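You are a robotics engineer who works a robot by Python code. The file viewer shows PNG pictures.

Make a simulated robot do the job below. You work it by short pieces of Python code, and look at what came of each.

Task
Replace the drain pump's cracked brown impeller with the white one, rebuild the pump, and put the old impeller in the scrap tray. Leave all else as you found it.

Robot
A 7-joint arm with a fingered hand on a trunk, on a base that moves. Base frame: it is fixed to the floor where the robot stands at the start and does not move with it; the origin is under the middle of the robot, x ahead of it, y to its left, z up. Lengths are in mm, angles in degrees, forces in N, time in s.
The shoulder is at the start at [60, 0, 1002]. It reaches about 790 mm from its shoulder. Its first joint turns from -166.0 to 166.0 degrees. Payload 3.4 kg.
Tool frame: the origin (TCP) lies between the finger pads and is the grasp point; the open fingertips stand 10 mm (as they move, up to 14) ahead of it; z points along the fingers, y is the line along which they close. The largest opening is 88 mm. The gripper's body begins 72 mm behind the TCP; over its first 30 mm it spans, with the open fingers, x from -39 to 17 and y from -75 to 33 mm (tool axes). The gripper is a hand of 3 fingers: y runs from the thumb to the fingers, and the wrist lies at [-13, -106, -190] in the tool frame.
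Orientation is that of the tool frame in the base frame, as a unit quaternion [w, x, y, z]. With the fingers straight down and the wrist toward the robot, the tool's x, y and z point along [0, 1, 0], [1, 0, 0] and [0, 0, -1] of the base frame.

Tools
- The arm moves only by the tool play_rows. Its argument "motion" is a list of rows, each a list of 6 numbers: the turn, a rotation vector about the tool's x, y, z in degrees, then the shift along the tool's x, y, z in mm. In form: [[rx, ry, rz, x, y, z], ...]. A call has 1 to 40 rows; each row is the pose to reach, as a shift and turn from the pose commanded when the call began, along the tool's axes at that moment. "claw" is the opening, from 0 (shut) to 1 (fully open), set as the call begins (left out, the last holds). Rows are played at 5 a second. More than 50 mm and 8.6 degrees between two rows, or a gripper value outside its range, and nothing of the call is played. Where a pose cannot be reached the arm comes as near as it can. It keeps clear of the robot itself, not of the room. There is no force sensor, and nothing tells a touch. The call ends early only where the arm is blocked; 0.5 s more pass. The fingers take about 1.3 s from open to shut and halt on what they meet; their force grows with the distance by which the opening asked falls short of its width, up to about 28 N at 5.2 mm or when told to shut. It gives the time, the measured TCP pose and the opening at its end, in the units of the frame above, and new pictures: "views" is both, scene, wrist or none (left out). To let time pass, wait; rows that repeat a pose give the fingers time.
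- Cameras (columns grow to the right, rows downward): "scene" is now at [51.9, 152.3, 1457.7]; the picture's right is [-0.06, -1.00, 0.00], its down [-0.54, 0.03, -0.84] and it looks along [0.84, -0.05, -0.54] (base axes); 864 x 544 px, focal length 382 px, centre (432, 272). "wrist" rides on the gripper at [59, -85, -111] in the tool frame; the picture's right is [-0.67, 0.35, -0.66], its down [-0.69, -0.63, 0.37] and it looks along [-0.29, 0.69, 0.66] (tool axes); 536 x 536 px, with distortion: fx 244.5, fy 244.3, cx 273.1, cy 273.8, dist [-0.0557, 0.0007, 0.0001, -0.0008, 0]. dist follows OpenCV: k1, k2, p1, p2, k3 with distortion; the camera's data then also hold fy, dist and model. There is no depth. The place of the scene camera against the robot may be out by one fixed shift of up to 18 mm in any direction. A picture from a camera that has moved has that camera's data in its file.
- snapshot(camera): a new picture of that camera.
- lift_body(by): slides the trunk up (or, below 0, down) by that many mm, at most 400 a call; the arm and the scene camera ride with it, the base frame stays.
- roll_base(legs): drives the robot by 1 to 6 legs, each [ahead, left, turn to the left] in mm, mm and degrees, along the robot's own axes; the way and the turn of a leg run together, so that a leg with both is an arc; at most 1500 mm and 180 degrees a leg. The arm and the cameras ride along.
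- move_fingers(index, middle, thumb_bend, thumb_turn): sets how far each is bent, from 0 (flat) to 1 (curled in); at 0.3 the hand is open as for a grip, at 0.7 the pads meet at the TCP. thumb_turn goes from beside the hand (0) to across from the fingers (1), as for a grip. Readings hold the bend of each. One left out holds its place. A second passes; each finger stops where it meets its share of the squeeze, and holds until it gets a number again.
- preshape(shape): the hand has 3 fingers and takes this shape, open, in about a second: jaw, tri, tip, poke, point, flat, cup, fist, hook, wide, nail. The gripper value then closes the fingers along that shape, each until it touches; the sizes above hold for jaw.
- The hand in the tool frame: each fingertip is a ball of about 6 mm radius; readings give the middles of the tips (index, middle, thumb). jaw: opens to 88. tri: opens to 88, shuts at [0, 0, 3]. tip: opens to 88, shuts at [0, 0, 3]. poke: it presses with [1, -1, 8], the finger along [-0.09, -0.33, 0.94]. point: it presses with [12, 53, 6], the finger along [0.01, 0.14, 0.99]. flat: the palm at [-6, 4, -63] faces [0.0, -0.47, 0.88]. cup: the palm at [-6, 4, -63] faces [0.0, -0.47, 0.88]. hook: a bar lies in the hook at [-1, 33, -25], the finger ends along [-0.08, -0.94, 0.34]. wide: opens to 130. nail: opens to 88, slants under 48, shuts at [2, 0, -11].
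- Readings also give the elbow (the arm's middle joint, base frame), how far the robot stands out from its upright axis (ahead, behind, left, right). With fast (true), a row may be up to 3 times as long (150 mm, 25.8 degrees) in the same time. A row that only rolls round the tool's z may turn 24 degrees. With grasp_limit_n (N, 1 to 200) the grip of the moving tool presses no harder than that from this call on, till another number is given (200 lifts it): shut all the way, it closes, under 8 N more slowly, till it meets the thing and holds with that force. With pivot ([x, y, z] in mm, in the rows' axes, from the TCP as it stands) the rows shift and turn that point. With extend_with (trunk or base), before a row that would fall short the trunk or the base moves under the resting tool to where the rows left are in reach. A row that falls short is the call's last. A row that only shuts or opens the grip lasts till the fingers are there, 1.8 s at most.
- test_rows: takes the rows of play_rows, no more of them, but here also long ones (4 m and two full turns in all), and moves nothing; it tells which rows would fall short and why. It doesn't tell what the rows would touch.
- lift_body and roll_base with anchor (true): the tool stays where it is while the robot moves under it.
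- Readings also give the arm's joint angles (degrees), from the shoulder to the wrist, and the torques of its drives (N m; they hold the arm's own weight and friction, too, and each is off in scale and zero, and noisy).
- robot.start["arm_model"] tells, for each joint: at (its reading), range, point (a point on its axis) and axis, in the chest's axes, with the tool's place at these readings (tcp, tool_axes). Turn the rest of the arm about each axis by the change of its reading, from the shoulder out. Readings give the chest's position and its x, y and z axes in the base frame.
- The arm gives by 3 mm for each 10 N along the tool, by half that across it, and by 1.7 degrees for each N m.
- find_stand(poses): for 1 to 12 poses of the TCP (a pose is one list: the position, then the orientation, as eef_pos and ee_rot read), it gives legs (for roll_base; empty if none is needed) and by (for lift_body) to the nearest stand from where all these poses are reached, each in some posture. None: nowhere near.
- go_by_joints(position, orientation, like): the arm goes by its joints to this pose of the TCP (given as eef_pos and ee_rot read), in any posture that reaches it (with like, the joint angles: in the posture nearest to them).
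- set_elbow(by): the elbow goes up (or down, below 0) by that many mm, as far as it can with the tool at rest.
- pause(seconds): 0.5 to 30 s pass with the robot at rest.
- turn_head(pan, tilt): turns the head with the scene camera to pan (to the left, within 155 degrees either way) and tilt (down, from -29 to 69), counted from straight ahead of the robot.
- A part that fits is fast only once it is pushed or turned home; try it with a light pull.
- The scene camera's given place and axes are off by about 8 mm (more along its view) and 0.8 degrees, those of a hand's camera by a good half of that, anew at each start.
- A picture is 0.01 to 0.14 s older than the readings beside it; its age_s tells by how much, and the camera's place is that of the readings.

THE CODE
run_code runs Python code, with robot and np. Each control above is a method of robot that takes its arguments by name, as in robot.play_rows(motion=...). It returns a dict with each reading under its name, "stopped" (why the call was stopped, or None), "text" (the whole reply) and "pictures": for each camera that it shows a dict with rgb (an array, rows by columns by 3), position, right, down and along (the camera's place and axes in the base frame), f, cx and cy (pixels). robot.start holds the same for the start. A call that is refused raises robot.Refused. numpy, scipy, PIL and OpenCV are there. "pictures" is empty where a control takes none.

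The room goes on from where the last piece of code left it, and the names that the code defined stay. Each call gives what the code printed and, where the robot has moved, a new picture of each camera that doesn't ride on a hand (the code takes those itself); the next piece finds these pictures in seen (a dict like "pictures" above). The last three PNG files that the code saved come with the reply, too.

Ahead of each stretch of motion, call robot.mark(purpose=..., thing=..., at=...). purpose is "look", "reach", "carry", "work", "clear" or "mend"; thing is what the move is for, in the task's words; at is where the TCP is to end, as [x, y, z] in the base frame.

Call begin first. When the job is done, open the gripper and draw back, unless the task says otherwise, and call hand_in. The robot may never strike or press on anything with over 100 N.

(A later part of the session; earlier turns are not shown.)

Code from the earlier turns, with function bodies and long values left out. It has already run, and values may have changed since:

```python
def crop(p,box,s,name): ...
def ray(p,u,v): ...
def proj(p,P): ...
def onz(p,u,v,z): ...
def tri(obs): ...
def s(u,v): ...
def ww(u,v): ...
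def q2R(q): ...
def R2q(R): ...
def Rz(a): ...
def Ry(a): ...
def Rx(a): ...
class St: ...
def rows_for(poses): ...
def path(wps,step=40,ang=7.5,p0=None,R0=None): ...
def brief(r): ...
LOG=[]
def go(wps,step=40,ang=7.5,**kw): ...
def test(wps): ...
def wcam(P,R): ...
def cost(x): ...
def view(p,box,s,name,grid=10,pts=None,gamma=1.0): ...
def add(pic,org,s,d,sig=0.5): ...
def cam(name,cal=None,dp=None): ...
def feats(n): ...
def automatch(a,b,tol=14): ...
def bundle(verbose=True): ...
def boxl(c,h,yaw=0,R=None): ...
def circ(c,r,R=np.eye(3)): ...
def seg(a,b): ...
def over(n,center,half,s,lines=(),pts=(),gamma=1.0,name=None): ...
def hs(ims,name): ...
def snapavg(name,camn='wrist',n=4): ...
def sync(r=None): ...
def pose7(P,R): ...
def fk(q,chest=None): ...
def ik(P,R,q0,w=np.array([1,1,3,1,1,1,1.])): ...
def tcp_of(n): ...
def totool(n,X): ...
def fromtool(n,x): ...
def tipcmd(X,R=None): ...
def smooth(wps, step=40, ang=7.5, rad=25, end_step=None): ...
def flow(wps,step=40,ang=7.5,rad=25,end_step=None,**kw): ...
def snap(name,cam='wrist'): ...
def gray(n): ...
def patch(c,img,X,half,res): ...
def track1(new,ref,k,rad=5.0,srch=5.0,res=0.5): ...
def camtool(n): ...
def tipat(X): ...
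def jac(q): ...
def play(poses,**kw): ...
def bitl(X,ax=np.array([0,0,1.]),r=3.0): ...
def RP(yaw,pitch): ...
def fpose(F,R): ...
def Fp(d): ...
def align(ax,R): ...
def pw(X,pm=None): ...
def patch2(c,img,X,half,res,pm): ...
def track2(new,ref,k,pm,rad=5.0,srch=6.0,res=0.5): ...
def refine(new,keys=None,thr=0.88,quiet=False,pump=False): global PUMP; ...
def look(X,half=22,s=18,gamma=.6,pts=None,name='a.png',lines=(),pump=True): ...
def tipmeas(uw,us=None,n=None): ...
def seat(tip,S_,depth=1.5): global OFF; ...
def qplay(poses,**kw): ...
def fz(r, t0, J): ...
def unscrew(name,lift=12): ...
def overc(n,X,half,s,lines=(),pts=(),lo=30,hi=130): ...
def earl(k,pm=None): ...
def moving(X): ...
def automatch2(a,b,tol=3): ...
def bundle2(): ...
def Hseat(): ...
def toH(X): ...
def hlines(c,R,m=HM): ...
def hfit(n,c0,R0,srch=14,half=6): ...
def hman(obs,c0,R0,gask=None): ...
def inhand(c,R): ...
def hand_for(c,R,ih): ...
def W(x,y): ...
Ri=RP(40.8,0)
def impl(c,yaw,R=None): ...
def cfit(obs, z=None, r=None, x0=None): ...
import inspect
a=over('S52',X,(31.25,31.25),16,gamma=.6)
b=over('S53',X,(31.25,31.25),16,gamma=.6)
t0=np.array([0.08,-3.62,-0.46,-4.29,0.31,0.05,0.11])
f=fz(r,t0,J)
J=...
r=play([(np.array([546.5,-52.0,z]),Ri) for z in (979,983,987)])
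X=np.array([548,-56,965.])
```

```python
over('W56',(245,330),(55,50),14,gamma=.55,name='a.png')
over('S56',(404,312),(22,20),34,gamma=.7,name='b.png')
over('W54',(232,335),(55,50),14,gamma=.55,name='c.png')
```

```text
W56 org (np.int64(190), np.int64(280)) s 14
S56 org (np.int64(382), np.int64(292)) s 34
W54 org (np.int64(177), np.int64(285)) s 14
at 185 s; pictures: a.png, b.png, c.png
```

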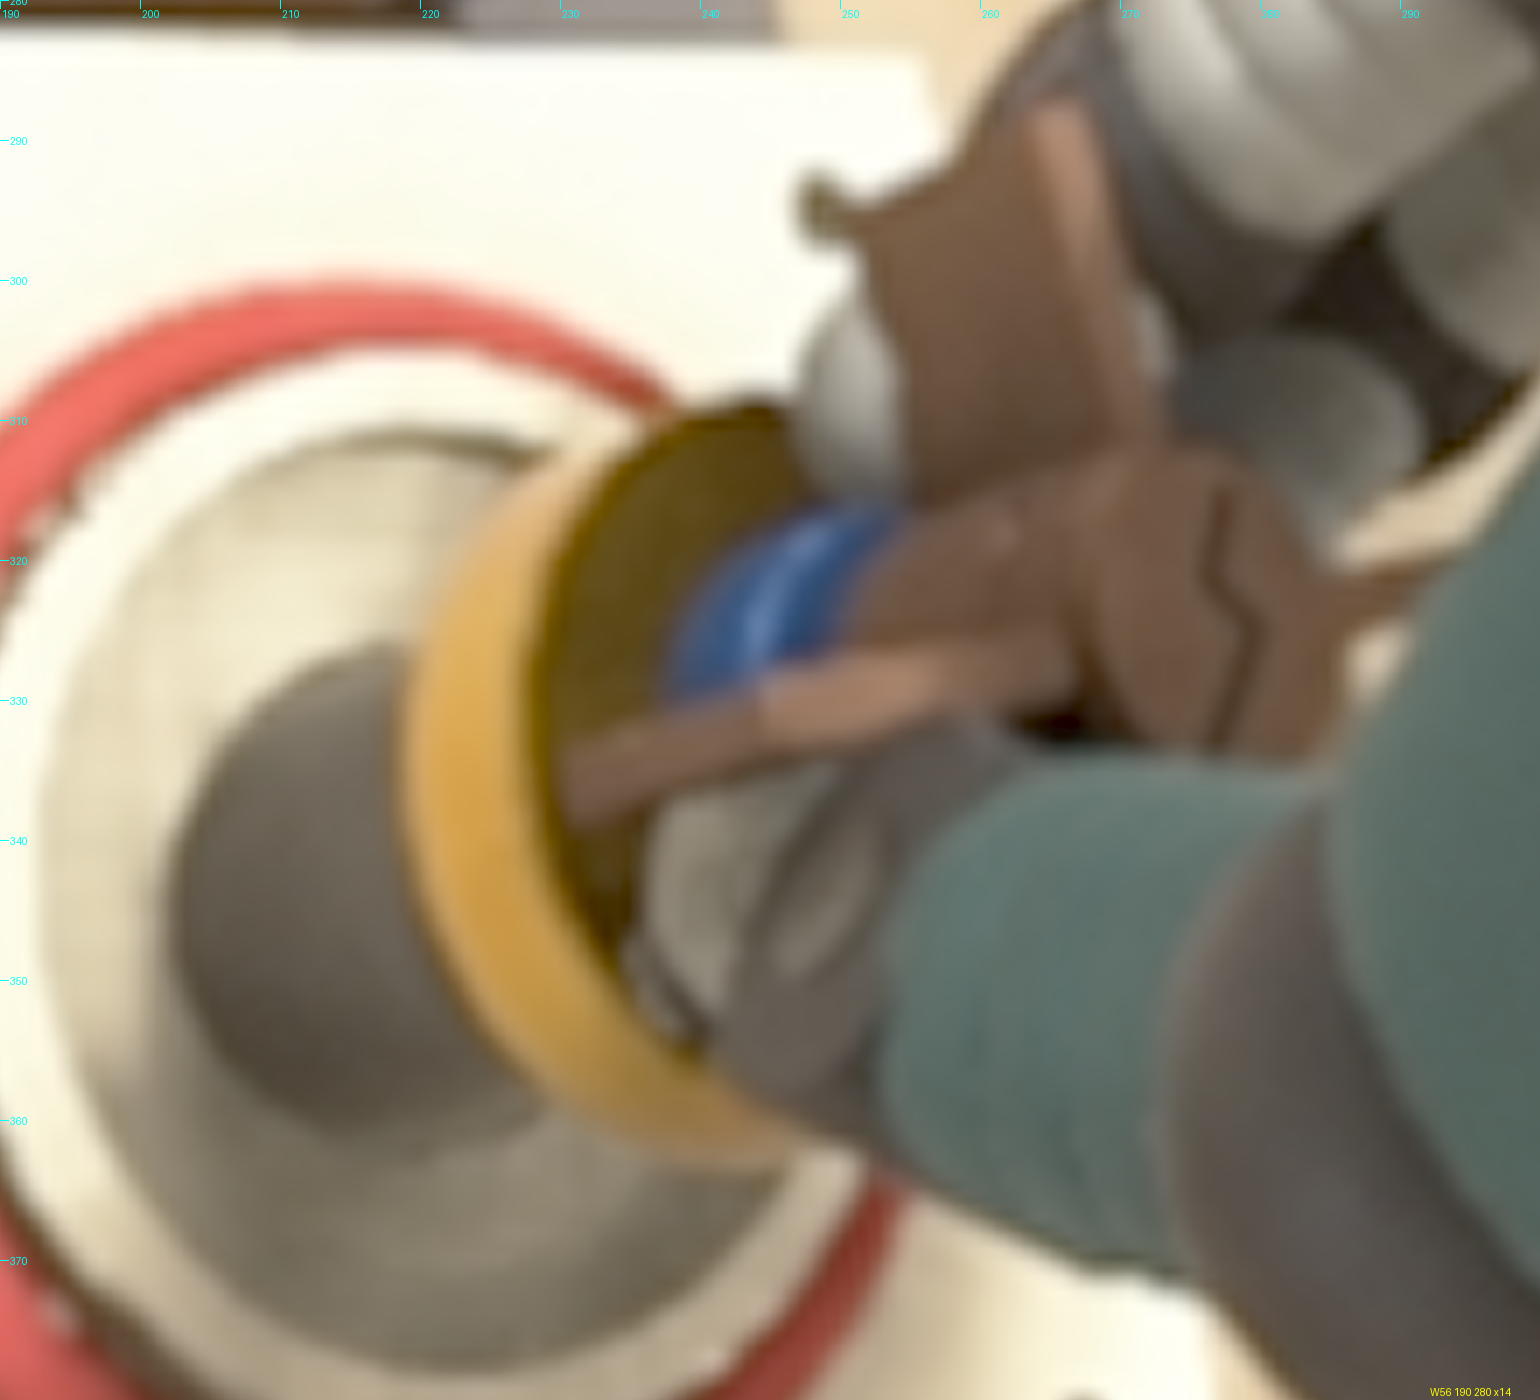

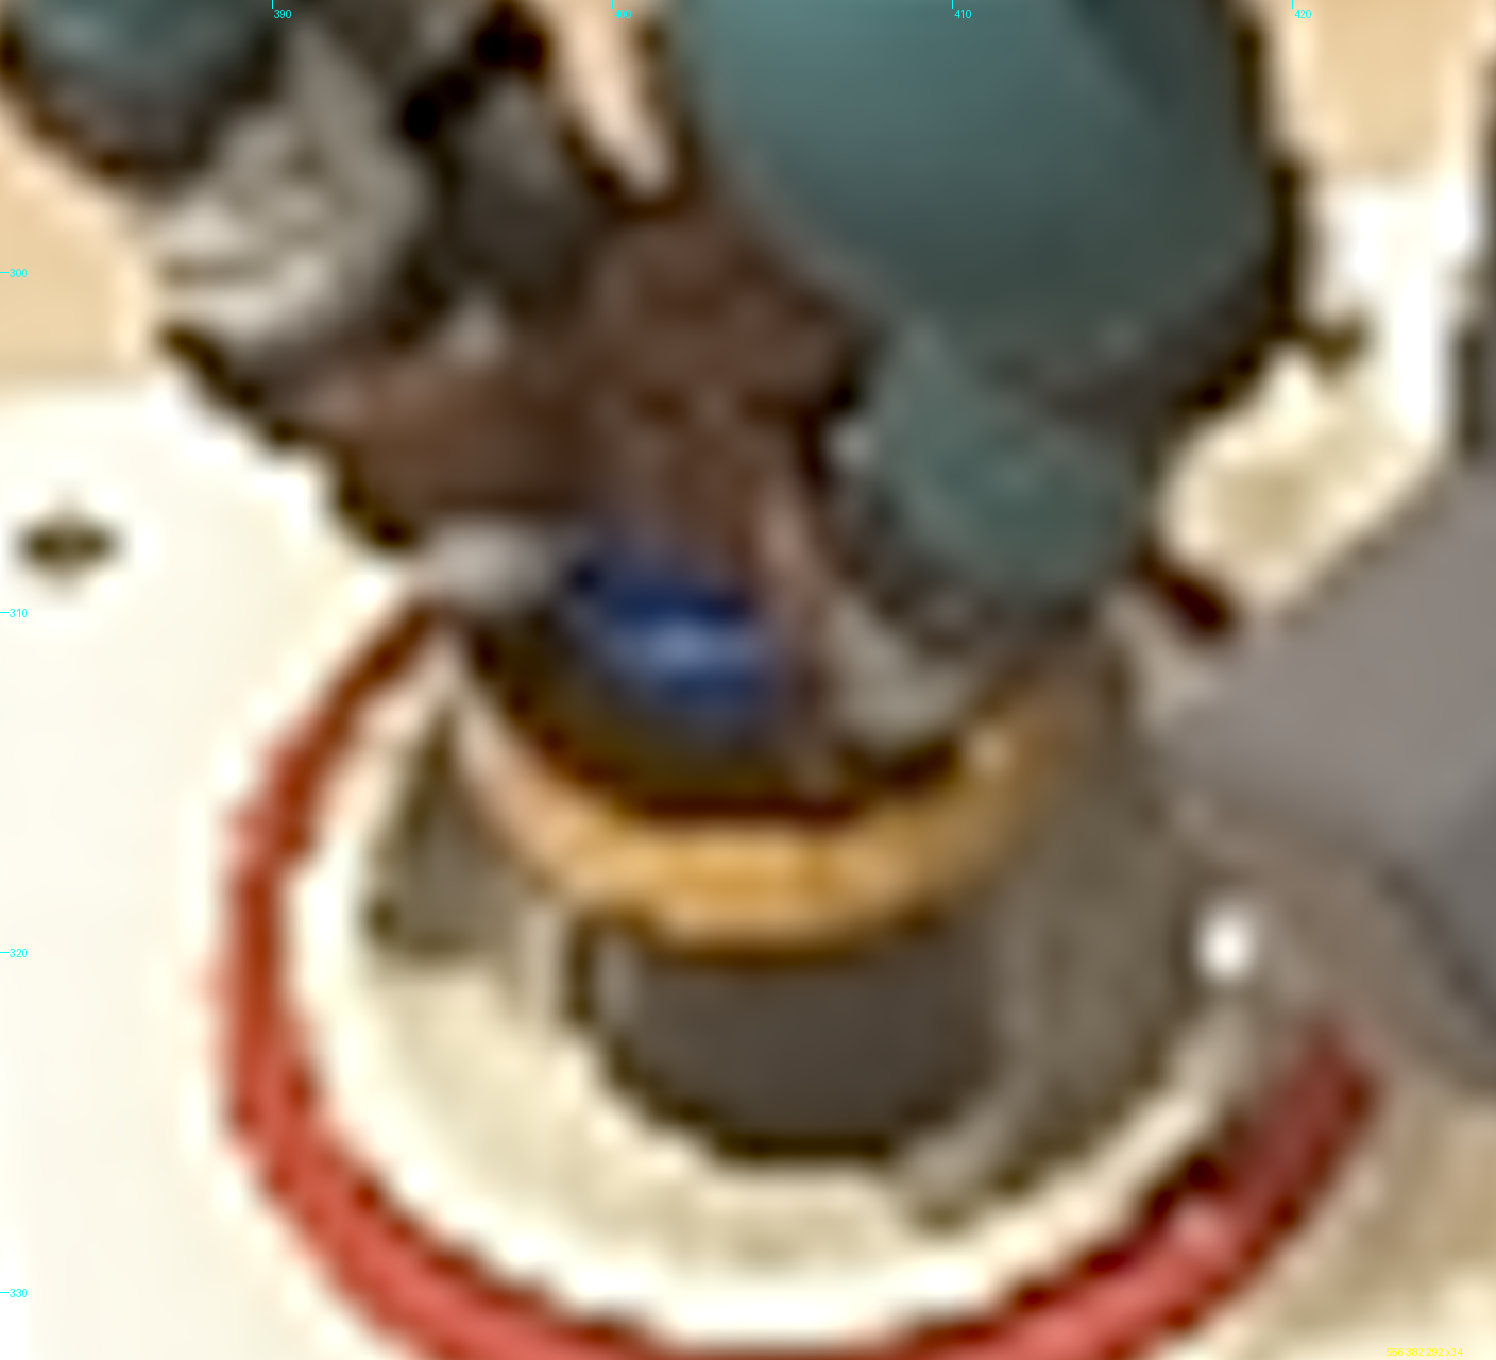

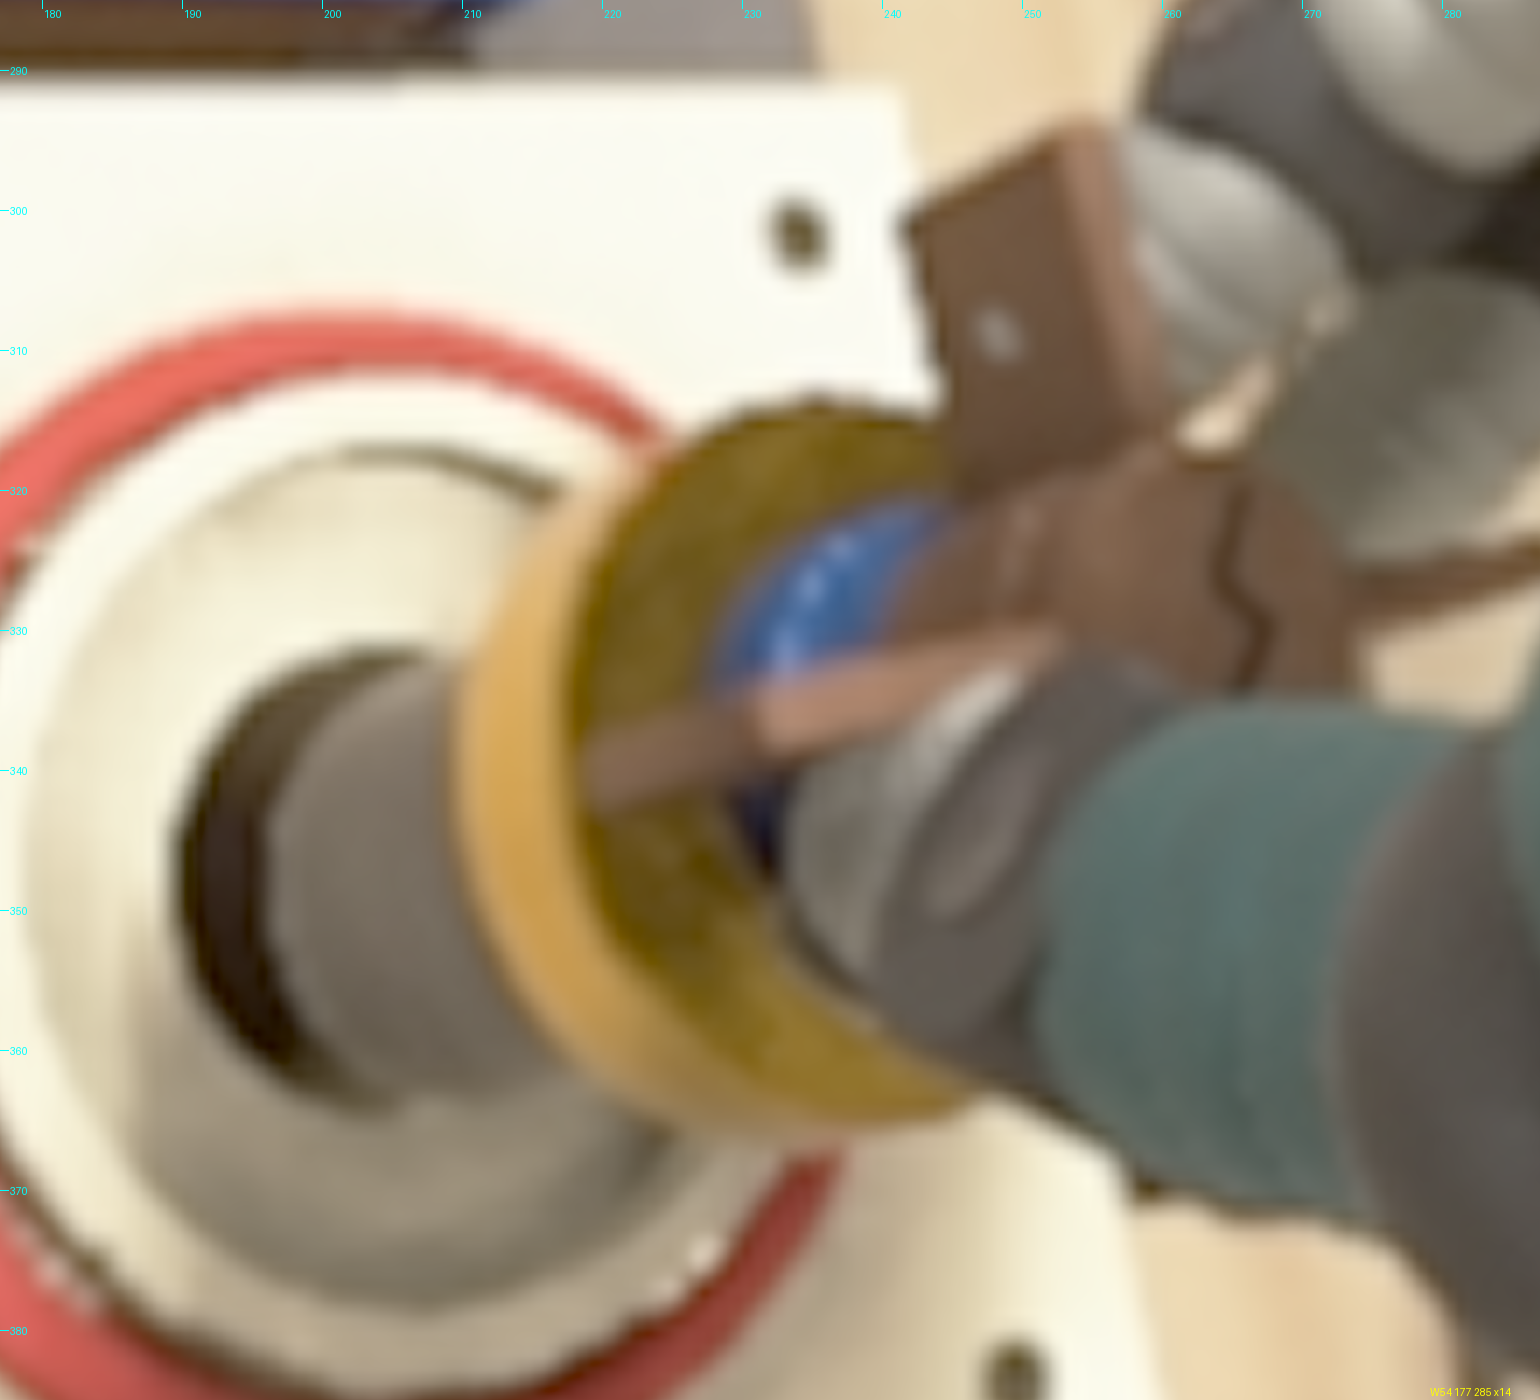

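```python
from scipy.optimize import least_squares
def axR(a,b): return Ry(a)@Rx(-b)   # lean a toward +x, b toward +y
def cdist(p,c,r,R,uv):
    t=np.linspace(0,2*np.pi,241); P_=proj(p,np.array(c)+np.c_[r*np.cos(t),r*np.sin(t),0*t]@R.T); out=[]
    for q in uv:
        i=np.argmin(((P_[:-1]-q)**2).sum(1)); d=P_[(i+1)%240]-P_[(i-1)%240]; d/=np.linalg.norm(d); e=q-P_[i]; out.append(d[0]*e[1]-d[1]*e[0])
    return np.array(out)
def px(org,s,pts): return np.array(pts,float)/s+np.array(org,float)
E={}
E['56']=[('W56','ct',px((190,280),14,[(527,720),(535,620),(570,520),(630,440),(700,405),(760,398),(540,830),(580,935),(640,1025),(720,1095),(800,1140)])),
 ('W56','cb',px((190,280),14,[(402,750),(415,640),(455,545),(510,480),(412,880),(455,990),(520,1080),(600,1140),(690,1168)])),
 ('W56','hub',px((190,280),14,[(1090,580),(1105,500),(1160,452),(1230,460),(1300,520),(1345,620),(1340,720),(1115,680)])),
 ('S56','ct',px((382,292),34,[(465,660),(520,745),(600,800),(700,828),(800,828),(900,800),(980,740)])),
 ('S56','cb',px((382,292),34,[(500,865),(590,925),(700,958),(800,958),(900,930),(990,875)])),
 ('S56','hub',px((382,292),34,[(590,300),(640,395),(740,415),(830,370),(620,230)]))]
E['54']=[('W54','ct',px((177,285),14,[(565,720),(575,610),(620,505),(690,435),(780,402),(860,400),(575,830),(620,945),(700,1045),(800,1105),(900,1120),(970,1100)])),
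 ('W54','cb',px((177,285),14,[(452,760),(465,660),(505,565),(560,495),(465,880),(510,990),(580,1080),(670,1132)])),
 ('W54','hub',px((177,285),14,[(1160,455),(1240,462),(1310,520),(1355,610),(1365,680),(1065,590),(1085,510)])),
 ('W54','rb',px((177,285),14,[(268,870),(280,780),(320,710),(380,668),(280,960),(325,1035),(390,1085),(460,1103)])),
 ('S54','ct',px((363.33,268.33),12,[(402,455),(415,495),(455,522),(510,530),(565,515),(600,480)])),
 ('S54','cb',px((363.33,268.33),12,[(420,535),(460,562),(510,571),(560,560),(598,530)])),
 ('S54','rb',px((363.33,268.33),12,[(470,632),(500,645),(540,647),(575,630)]))]
def model(x,k):
    d=x[:6]; q=x[6+5*k:11+5*k]; R=axR(q[3],q[4]); c=q[:3]; z=R[:,2]
    return {'hub':(c,7.4,R),'ct':(c-d[0]*z,d[2],R),'cb':(c-(d[0]+d[1])*z,d[2],R),'rb':(c-d[3]*z,d[4],R)}
def f(x):
    out=[]
    for k,key in enumerate(['54','56']):
        M=model(x,k)
        for n,what,uv in E[key]: out+=list(cdist(cam(n),*M[what],uv)*(0.5 if what=='hub' else 1))
    return np.r_[out,1e-3*(x-x0)]
x0=np.array([21,7,15.5,64,11.3,0, 548.5,-55.1,1014,0,0, 551,-52,1001,5,3.])
s_=least_squares(f,x0,diff_step=None); x=s_.x; print(x.round(2),np.sqrt(np.mean(s_.fun**2)))
print(np.sqrt(np.diag(np.linalg.pinv(s_.jac.T@s_.jac))).round(2)*0.25)
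for k in (0,1):
    M=model(x,k); print({a:b[0].round(1) for a,b in M.items()})
L=lambda k:sum([circ(*v) for v in model(x,k).values()],[])+circ([547.8,-55.5,944.5],12.4)
hs([over('W56',(245,330),(55,50),9,L(1),gamma=.55),over('S56',(404,312),(22,20),22.5,L(1),gamma=.7)],'a.png')
hs([over('W54',(232,335),(55,50),9,L(0),gamma=.55),over('S54',(404,308),(22,20),22.5,L(0),gamma=.7)],'b.png')
```

```text
[  22.44    8.49   15.48   54.99   10.9    -0.    545.05  -57.2  1017.05    3.07   -0.38  549.18  -55.5  1001.57    7.13   -1.06] 0.2172551309408773
[  0.18   0.15   0.08   0.68   0.15 250.     0.49   0.1    0.55   0.6    0.16   0.5    0.14   0.53   0.66   0.36]
{'hub': array([ 545.1,  -57.2, 1017. ]), 'ct': array([543.9, -57. , 994.6]), 'cb': array([543.4, -57. , 986.2]), 'rb': array([542.1, -56.8, 962.1])}
{'hub': array([ 549.2,  -55.5, 1001.6]), 'ct': array([546.4, -55.1, 979.3]), 'cb': array([545.3, -54.9, 970.9]), 'rb': array([542.4, -54.5, 947. ])}
W56 org (np.int64(190), np.int64(280)) s 9
S56 org (np.int64(382), np.int64(292)) s 22.5
W54 org (np.int64(177), np.int64(285)) s 9
S54 org (np.int64(382), np.int64(288)) s 22.5
at 185 s; pictures: a.png, b.png
```

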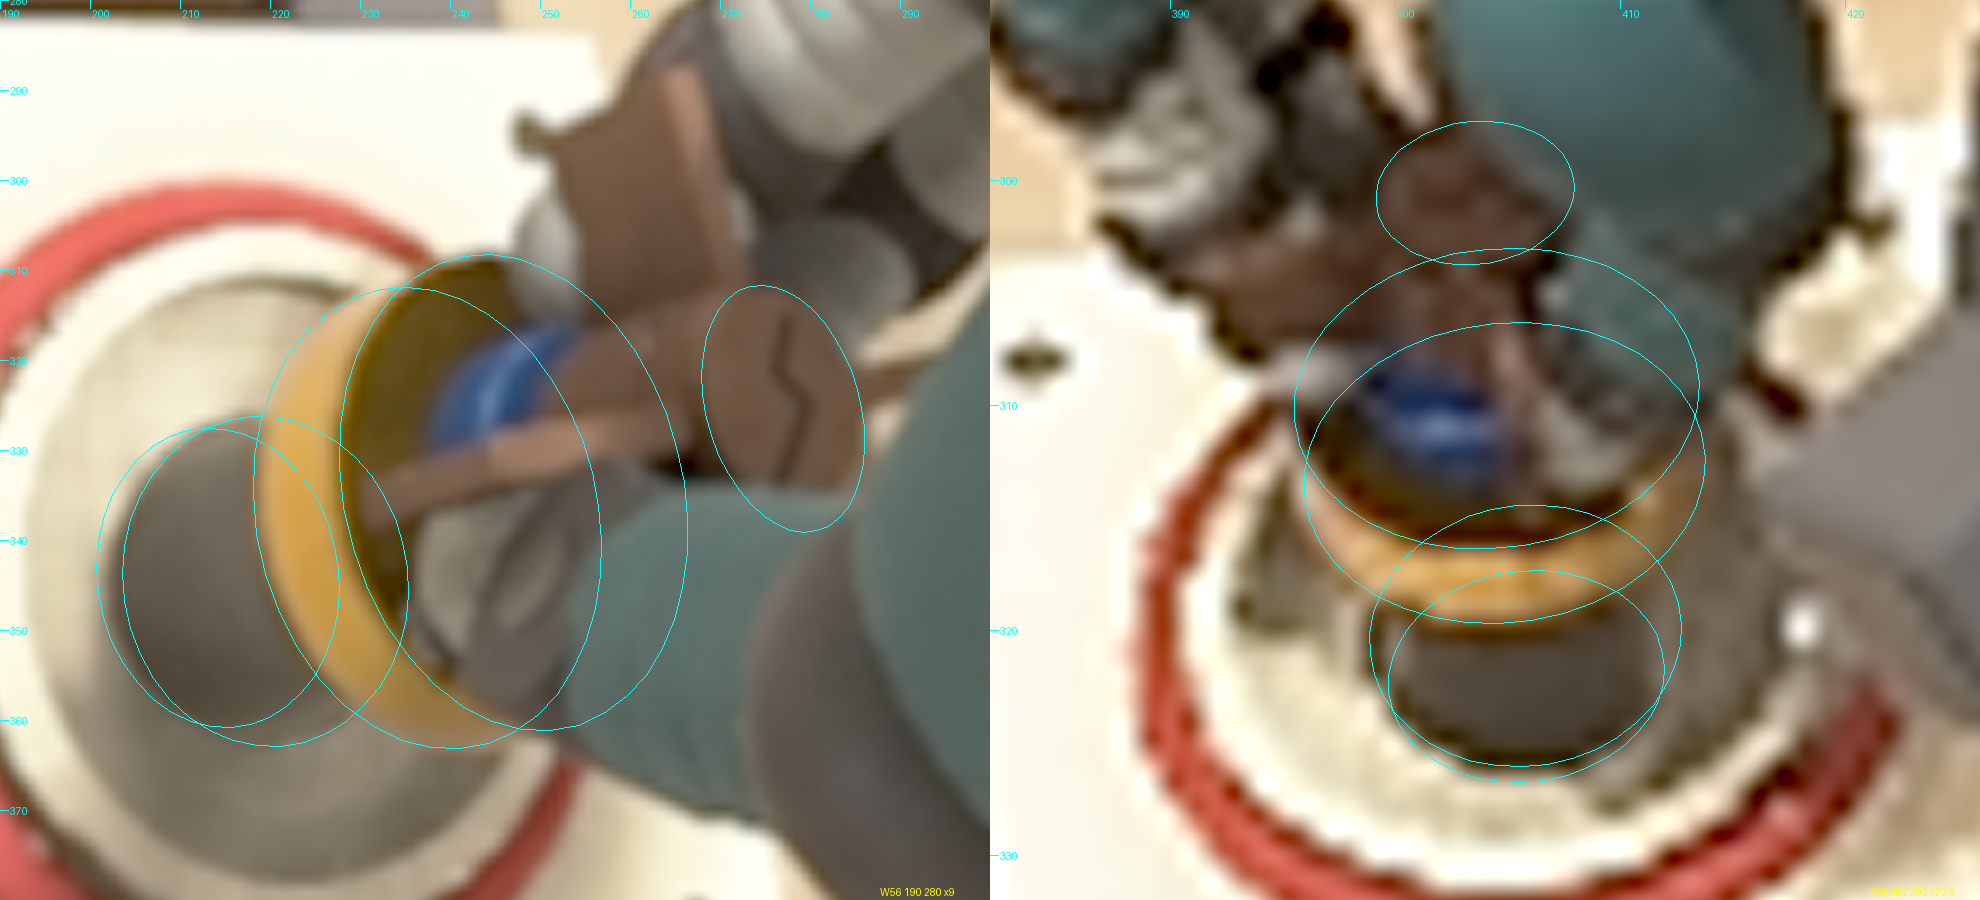

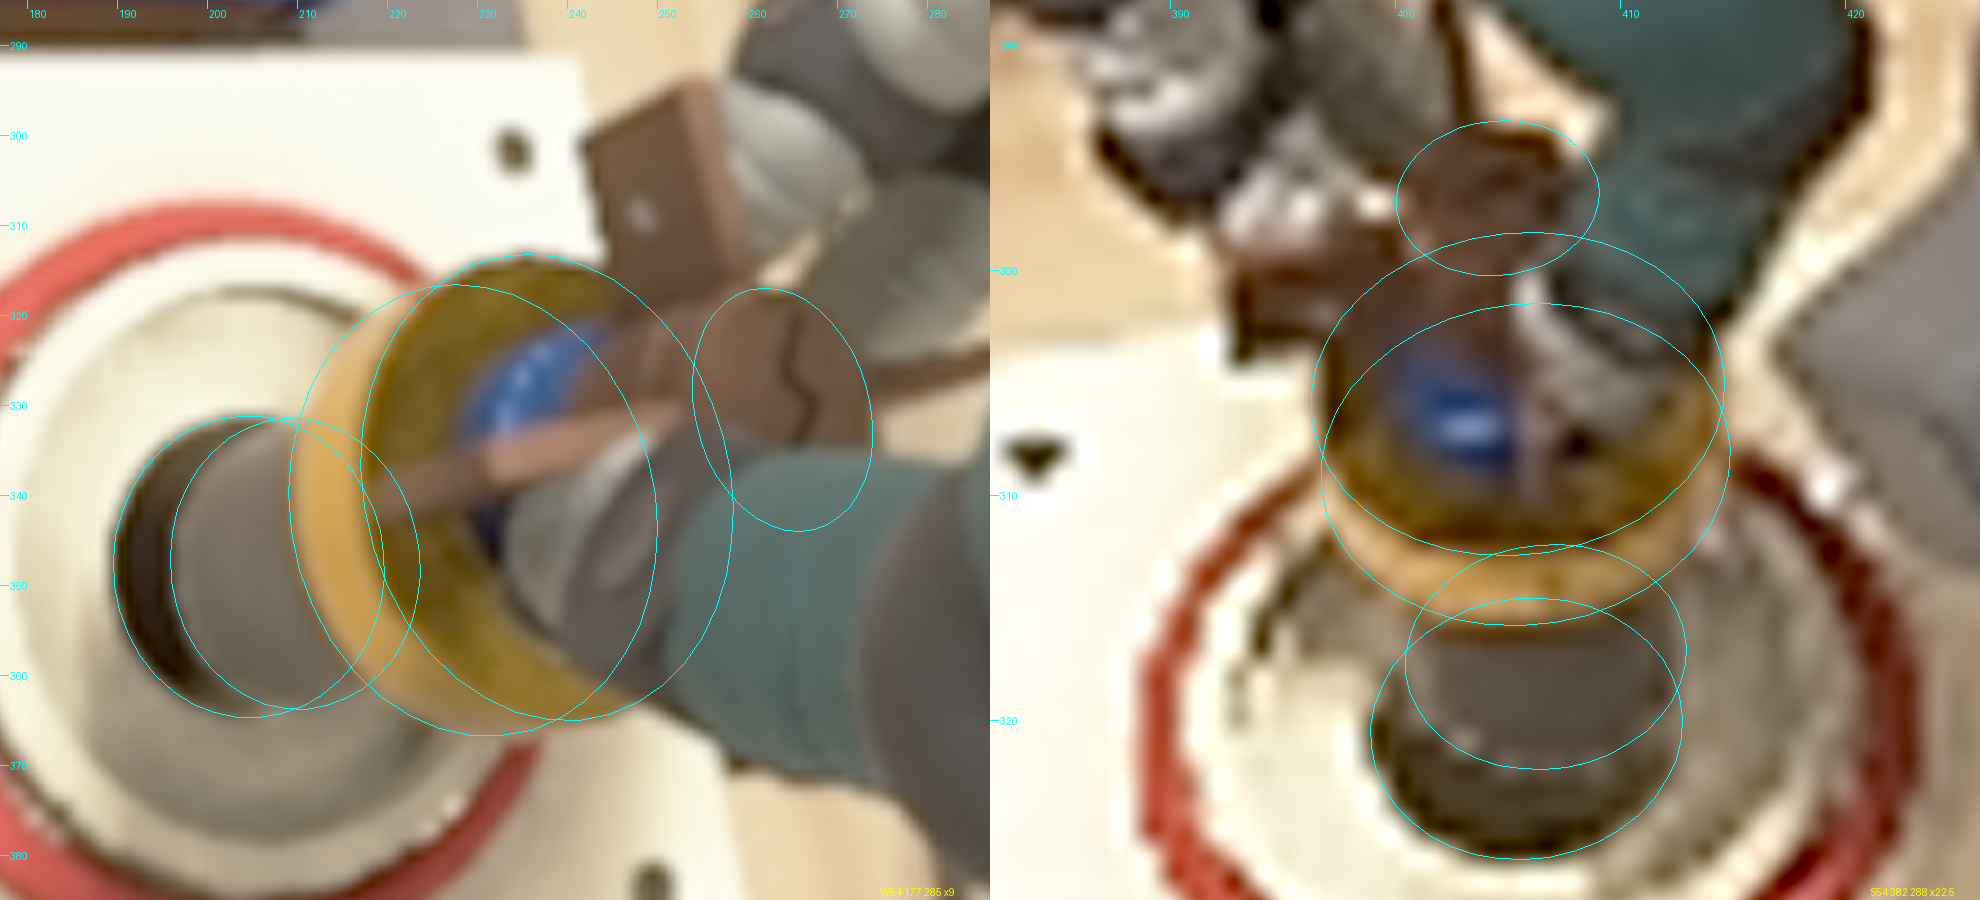

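```python
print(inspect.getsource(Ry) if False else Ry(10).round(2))
Ru=Ry(-5.5)@Ri
robot.mark(purpose='mend',thing='rotor, set upright over its well',at=[545.3,-52.7,992])
r=play([(np.array([546.5,-52.0,990]),Ri),(np.array([546.1,-52.3,992]),Ry(-2)@Ri),(np.array([545.7,-52.5,992.5]),Ry(-4)@Ri),(np.array([545.3,-52.7,992.5]),Ru)])
look([548,-56,965.],62.5,8,name=None)
X=np.array([548,-56,968.])
L=circ([547.8,-55.5,944.5],12.4)
hs([over('W57',X,(50,50),12,L,gamma=.55),over('S57',X,(20,20),30,L,gamma=.7)],'a.png')
```

```text
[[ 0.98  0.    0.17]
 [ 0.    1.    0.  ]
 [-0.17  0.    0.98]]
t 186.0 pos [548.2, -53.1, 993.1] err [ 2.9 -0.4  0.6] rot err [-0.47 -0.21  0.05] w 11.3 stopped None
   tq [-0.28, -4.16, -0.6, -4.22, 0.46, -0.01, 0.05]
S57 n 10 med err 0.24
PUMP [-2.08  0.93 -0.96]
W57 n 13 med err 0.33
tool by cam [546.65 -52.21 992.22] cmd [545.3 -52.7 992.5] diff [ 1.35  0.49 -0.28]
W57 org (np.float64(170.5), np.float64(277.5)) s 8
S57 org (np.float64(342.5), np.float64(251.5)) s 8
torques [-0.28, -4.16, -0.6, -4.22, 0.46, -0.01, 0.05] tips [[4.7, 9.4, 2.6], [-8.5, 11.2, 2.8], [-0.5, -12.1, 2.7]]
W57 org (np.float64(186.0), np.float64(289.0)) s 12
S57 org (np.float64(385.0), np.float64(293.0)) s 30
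at 186 s; pictures: scene
```

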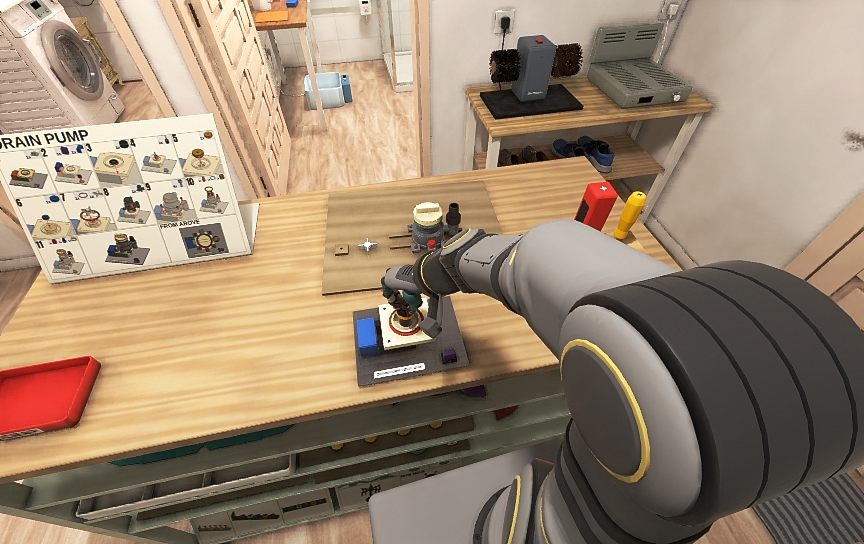

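View /workdir/runs/start0/a.png

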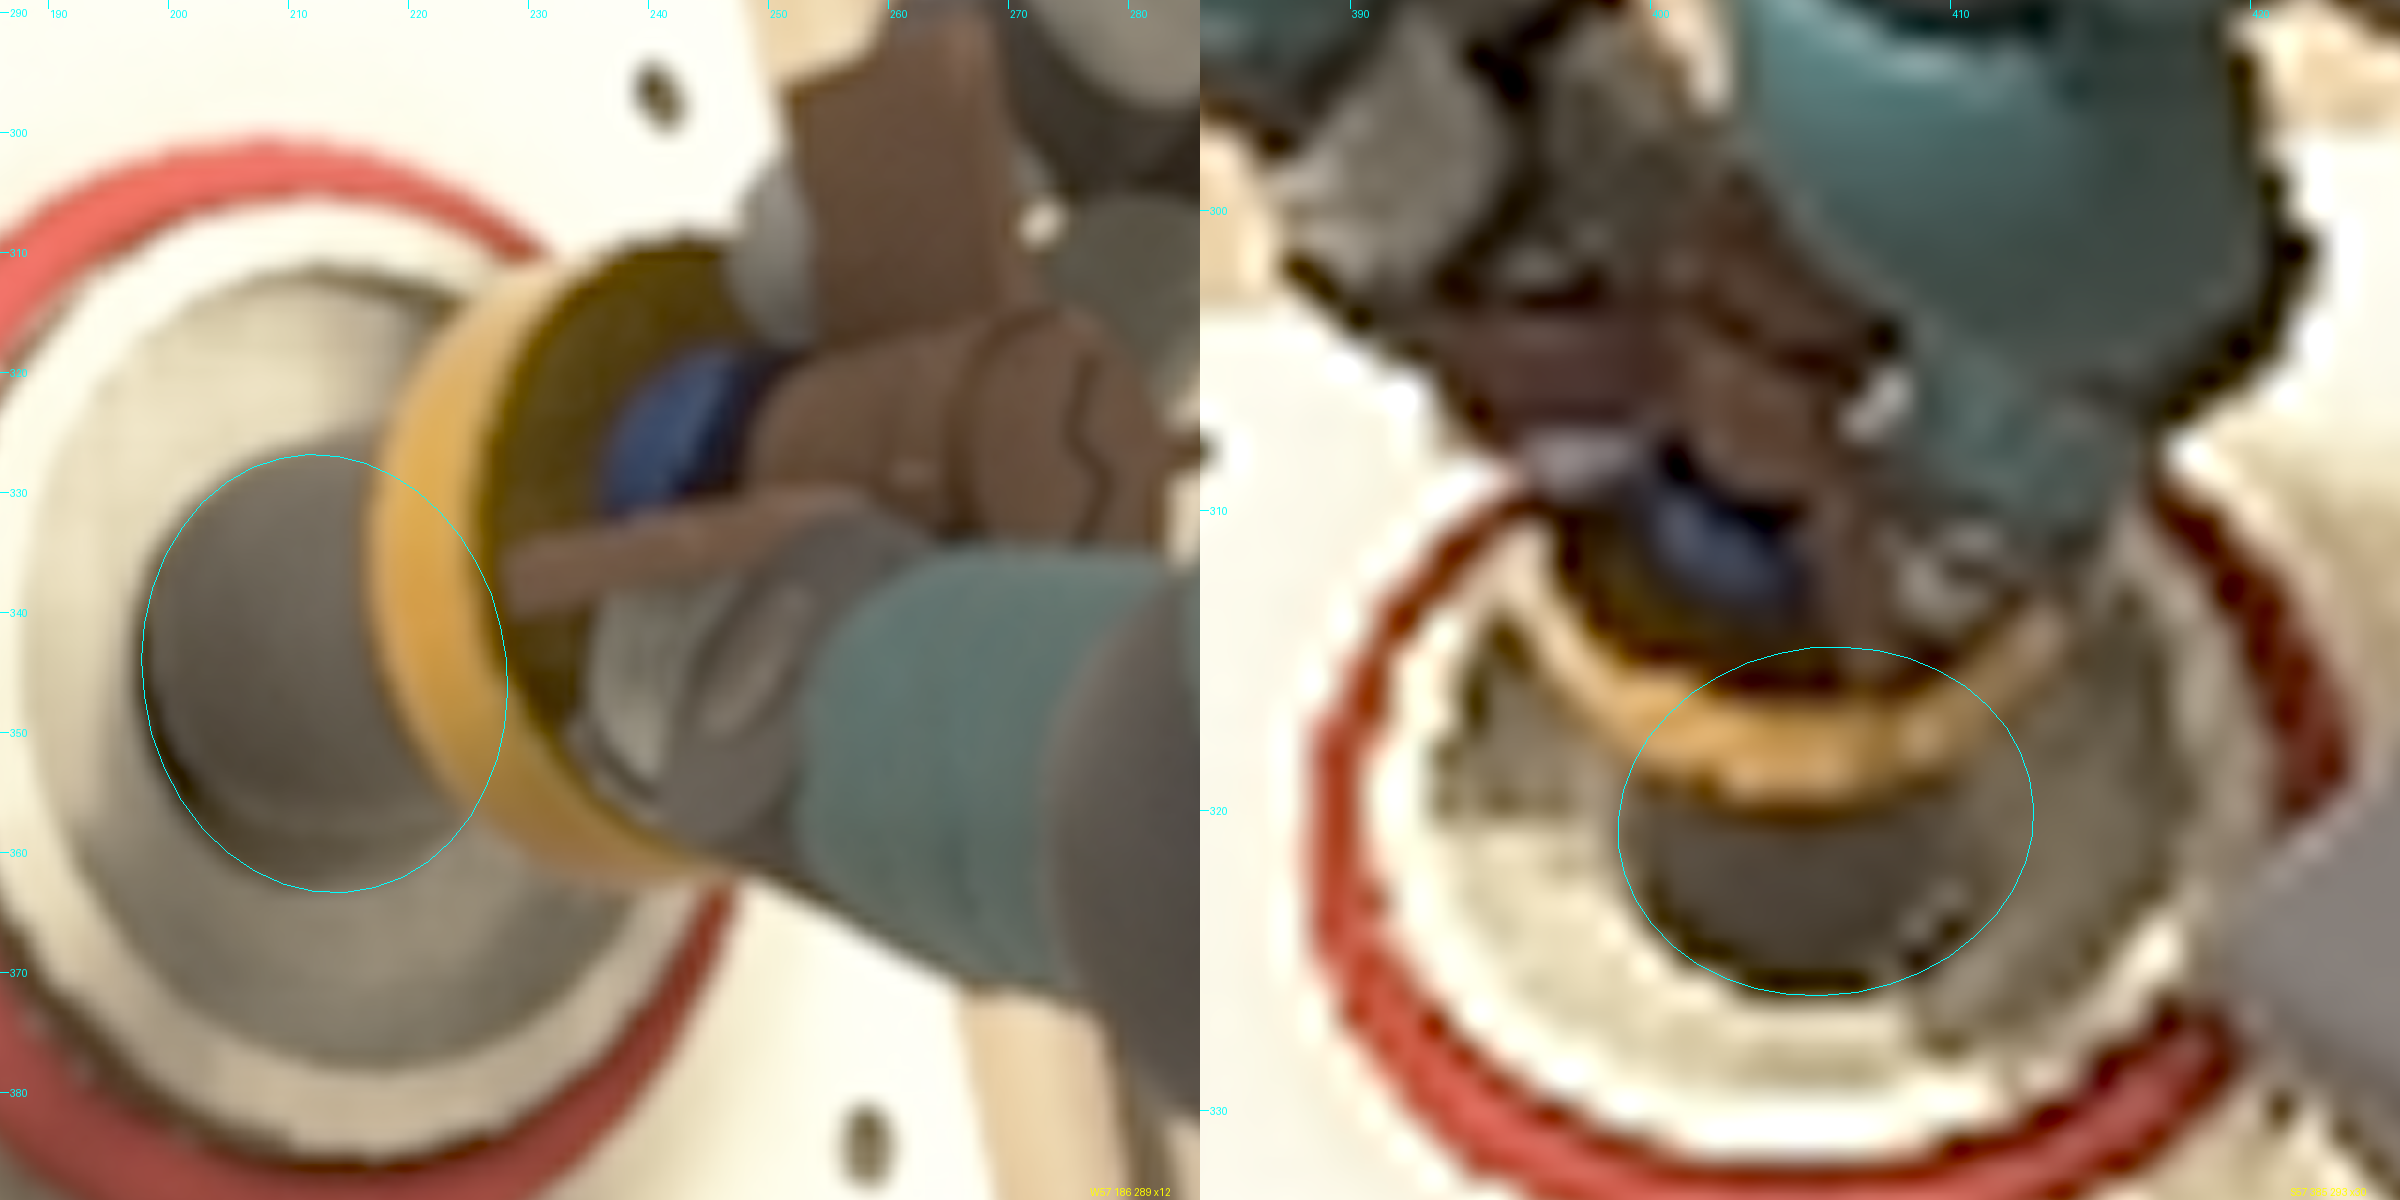

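```python
E['57']=[('W57','ct',px((186,289),12,[(478,510),(490,410),(525,315),(580,260),(680,232),(485,600),(520,700),(590,800),(680,865)])),
 ('W57','cb',px((186,289),12,[(366,540),(378,440),(415,350),(470,285),(375,640),(415,745),(480,825),(560,875)])),
 ('W57','hub',px((186,289),12,[(960,450),(968,370),(1005,322),(1050,308),(1110,335),(1150,400),(1168,490),(975,520)])),
 ('W57','rb',px((186,289),12,[(150,640),(165,560),(205,490),(270,447),(165,730),(215,800),(280,830)])),
 ('S57','ct',px((385,293),30,[(350,560),(400,640),(480,685),(580,705),(680,700),(760,660),(815,605)])),
 ('S57','cb',px((385,293),30,[(400,730),(480,790),(580,815),(680,805),(780,750)]))]
DIM=x[:6].copy()
def fitrot(key,q0,wh=0.5):
    def f(q):
        M=model(np.r_[DIM,q],0); out=[]
        for n,what,uv in E[key]: out+=list(cdist(cam(n),*M[what],uv)*(wh if what=='hub' else 1))
        return np.array(out)
    s_=least_squares(f,q0); M=model(np.r_[DIM,s_.x],0); print(s_.x.round(2),np.sqrt(np.mean(s_.fun**2)).round(2),{a:b[0].round(1) for a,b in M.items()}); return s_.x,M
q,M=fitrot('57',[547,-55,1005,2,0])
L=sum([circ(*v) for v in M.values()],[])+circ([547.8,-55.5,944.5],12.4)
hs([over('W57',(240,335),(55,50),9,L,gamma=.55),over('S57',(404,312),(22,20),22.5,L,gamma=.7)],'a.png')
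```

```text
[ 546.48  -56.51 1003.36    2.2    -3.  ] 0.33 {'hub': array([ 546.5,  -56.5, 1003.4]), 'ct': array([545.6, -55.3, 981. ]), 'cb': array([545.3, -54.9, 972.5]), 'rb': array([544.4, -53.6, 948.5])}
W57 org (np.int64(185), np.int64(285)) s 9
S57 org (np.int64(382), np.int64(292)) s 22.5
at 186 s; pictures: a.png
```

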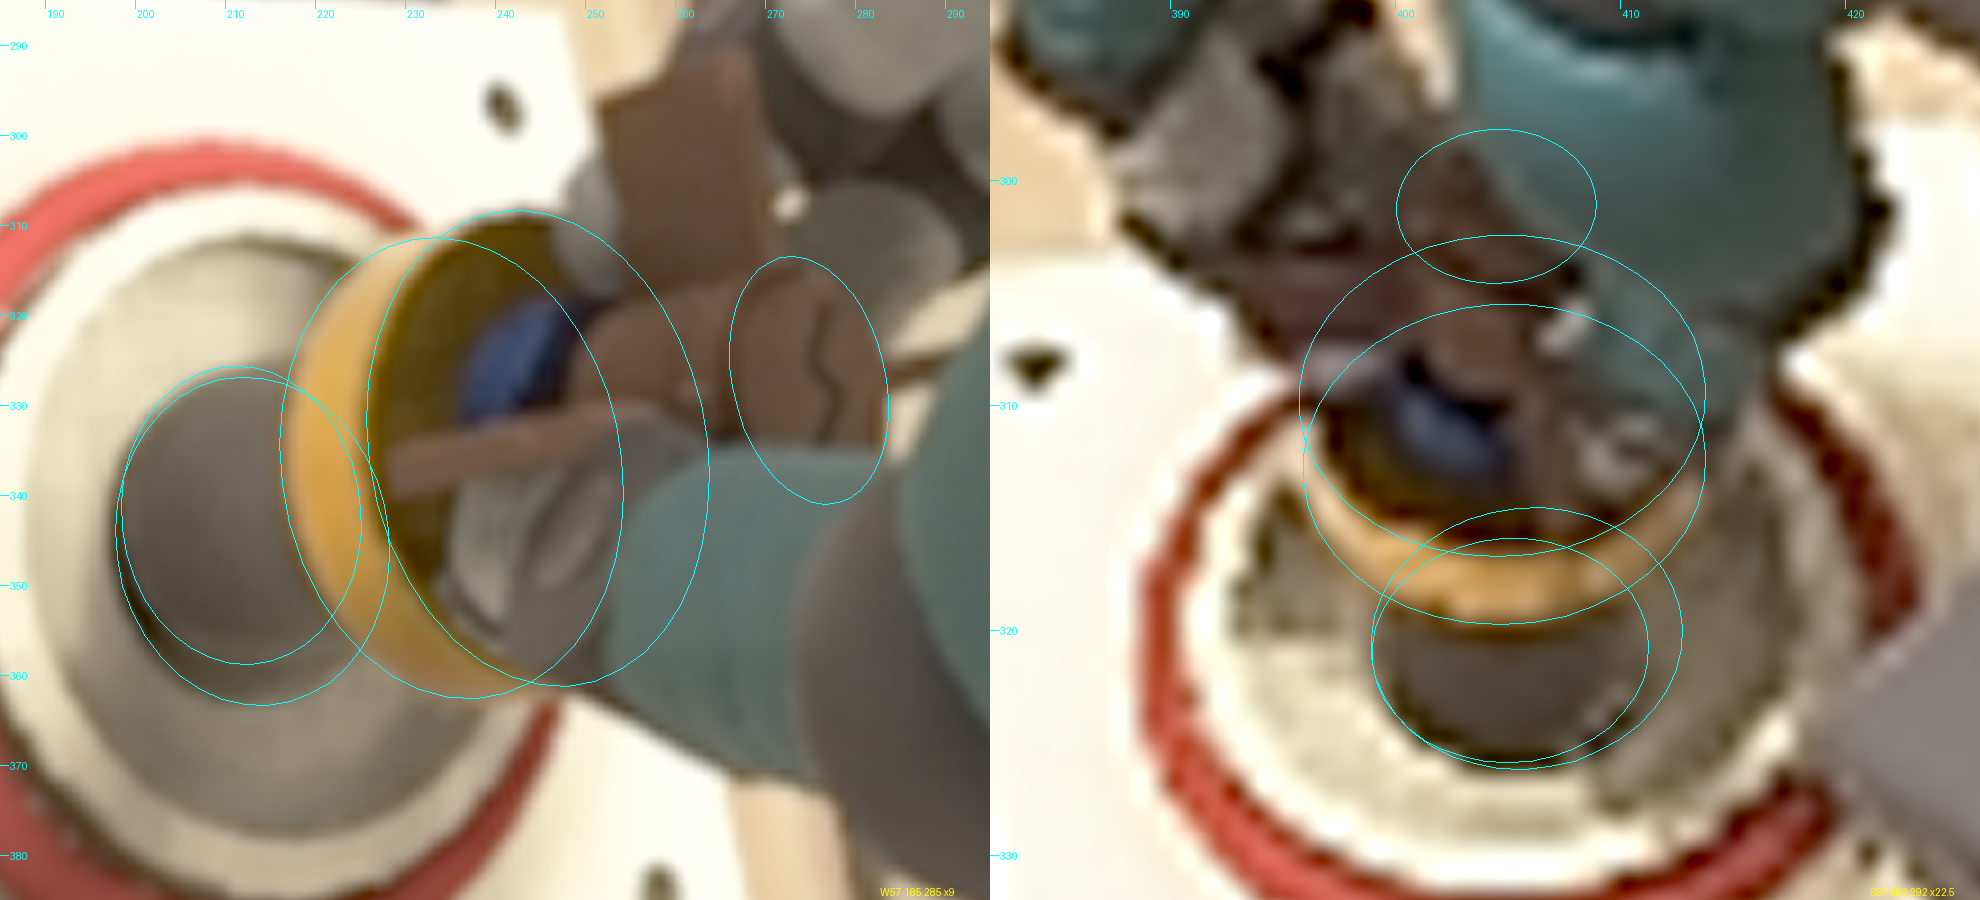

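```python
Ru2=Rx(-3)@Ry(-2.4)@Ru
robot.mark(purpose='mend',thing='rotor into its well',at=[545.1,-52.3,986])
r=play([(np.array([545.2,-52.5,993]),Rx(-1.5)@Ry(-1.2)@Ru),(np.array([545.1,-52.3,993]),Ru2)]+[(np.array([545.1,-52.3,z]),Ru2) for z in (992,990,988,986)])
J=jac(r['joint angles']); print('fz',fz(r,t0,J))
look([548,-56,965.],62.5,8,name=None)
L=circ([547.8,-55.5,944.5],12.4)
hs([over('W58',(240,335),(55,50),9,L,gamma=.55),over('S58',(404,314),(22,20),22.5,L,gamma=.7)],'b.png')
```

```text
t 187.6 pos [546.8, -52.5, 984.6] err [ 1.7 -0.2 -1.4] rot err [ 0.04 -0.21 -0.07] w 10.5 stopped None
   tq [-0.36, -3.07, -0.62, -4.09, 0.42, 0.04, 0.05]
fz 0.9267049418680673
S58 n 11 med err 0.23
PUMP [-2.    0.75 -0.93]
W58 n 13 med err 0.28
tool by cam [546.54 -52.15 986.2 ] cmd [545.1 -52.3 986. ] diff [1.44 0.15 0.2 ]
W58 org (np.float64(174.5), np.float64(274.5)) s 8
S58 org (np.float64(342.5), np.float64(251.5)) s 8
torques [-0.36, -3.07, -0.62, -4.09, 0.42, 0.04, 0.05] tips [[4.1, 10.2, 3.1], [-9.1, 11.9, 3.0], [-0.7, -12.2, 1.7]]
W58 org (np.int64(185), np.int64(285)) s 9
S58 org (np.int64(382), np.int64(294)) s 22.5
at 188 s; pictures: scene, b.png
```

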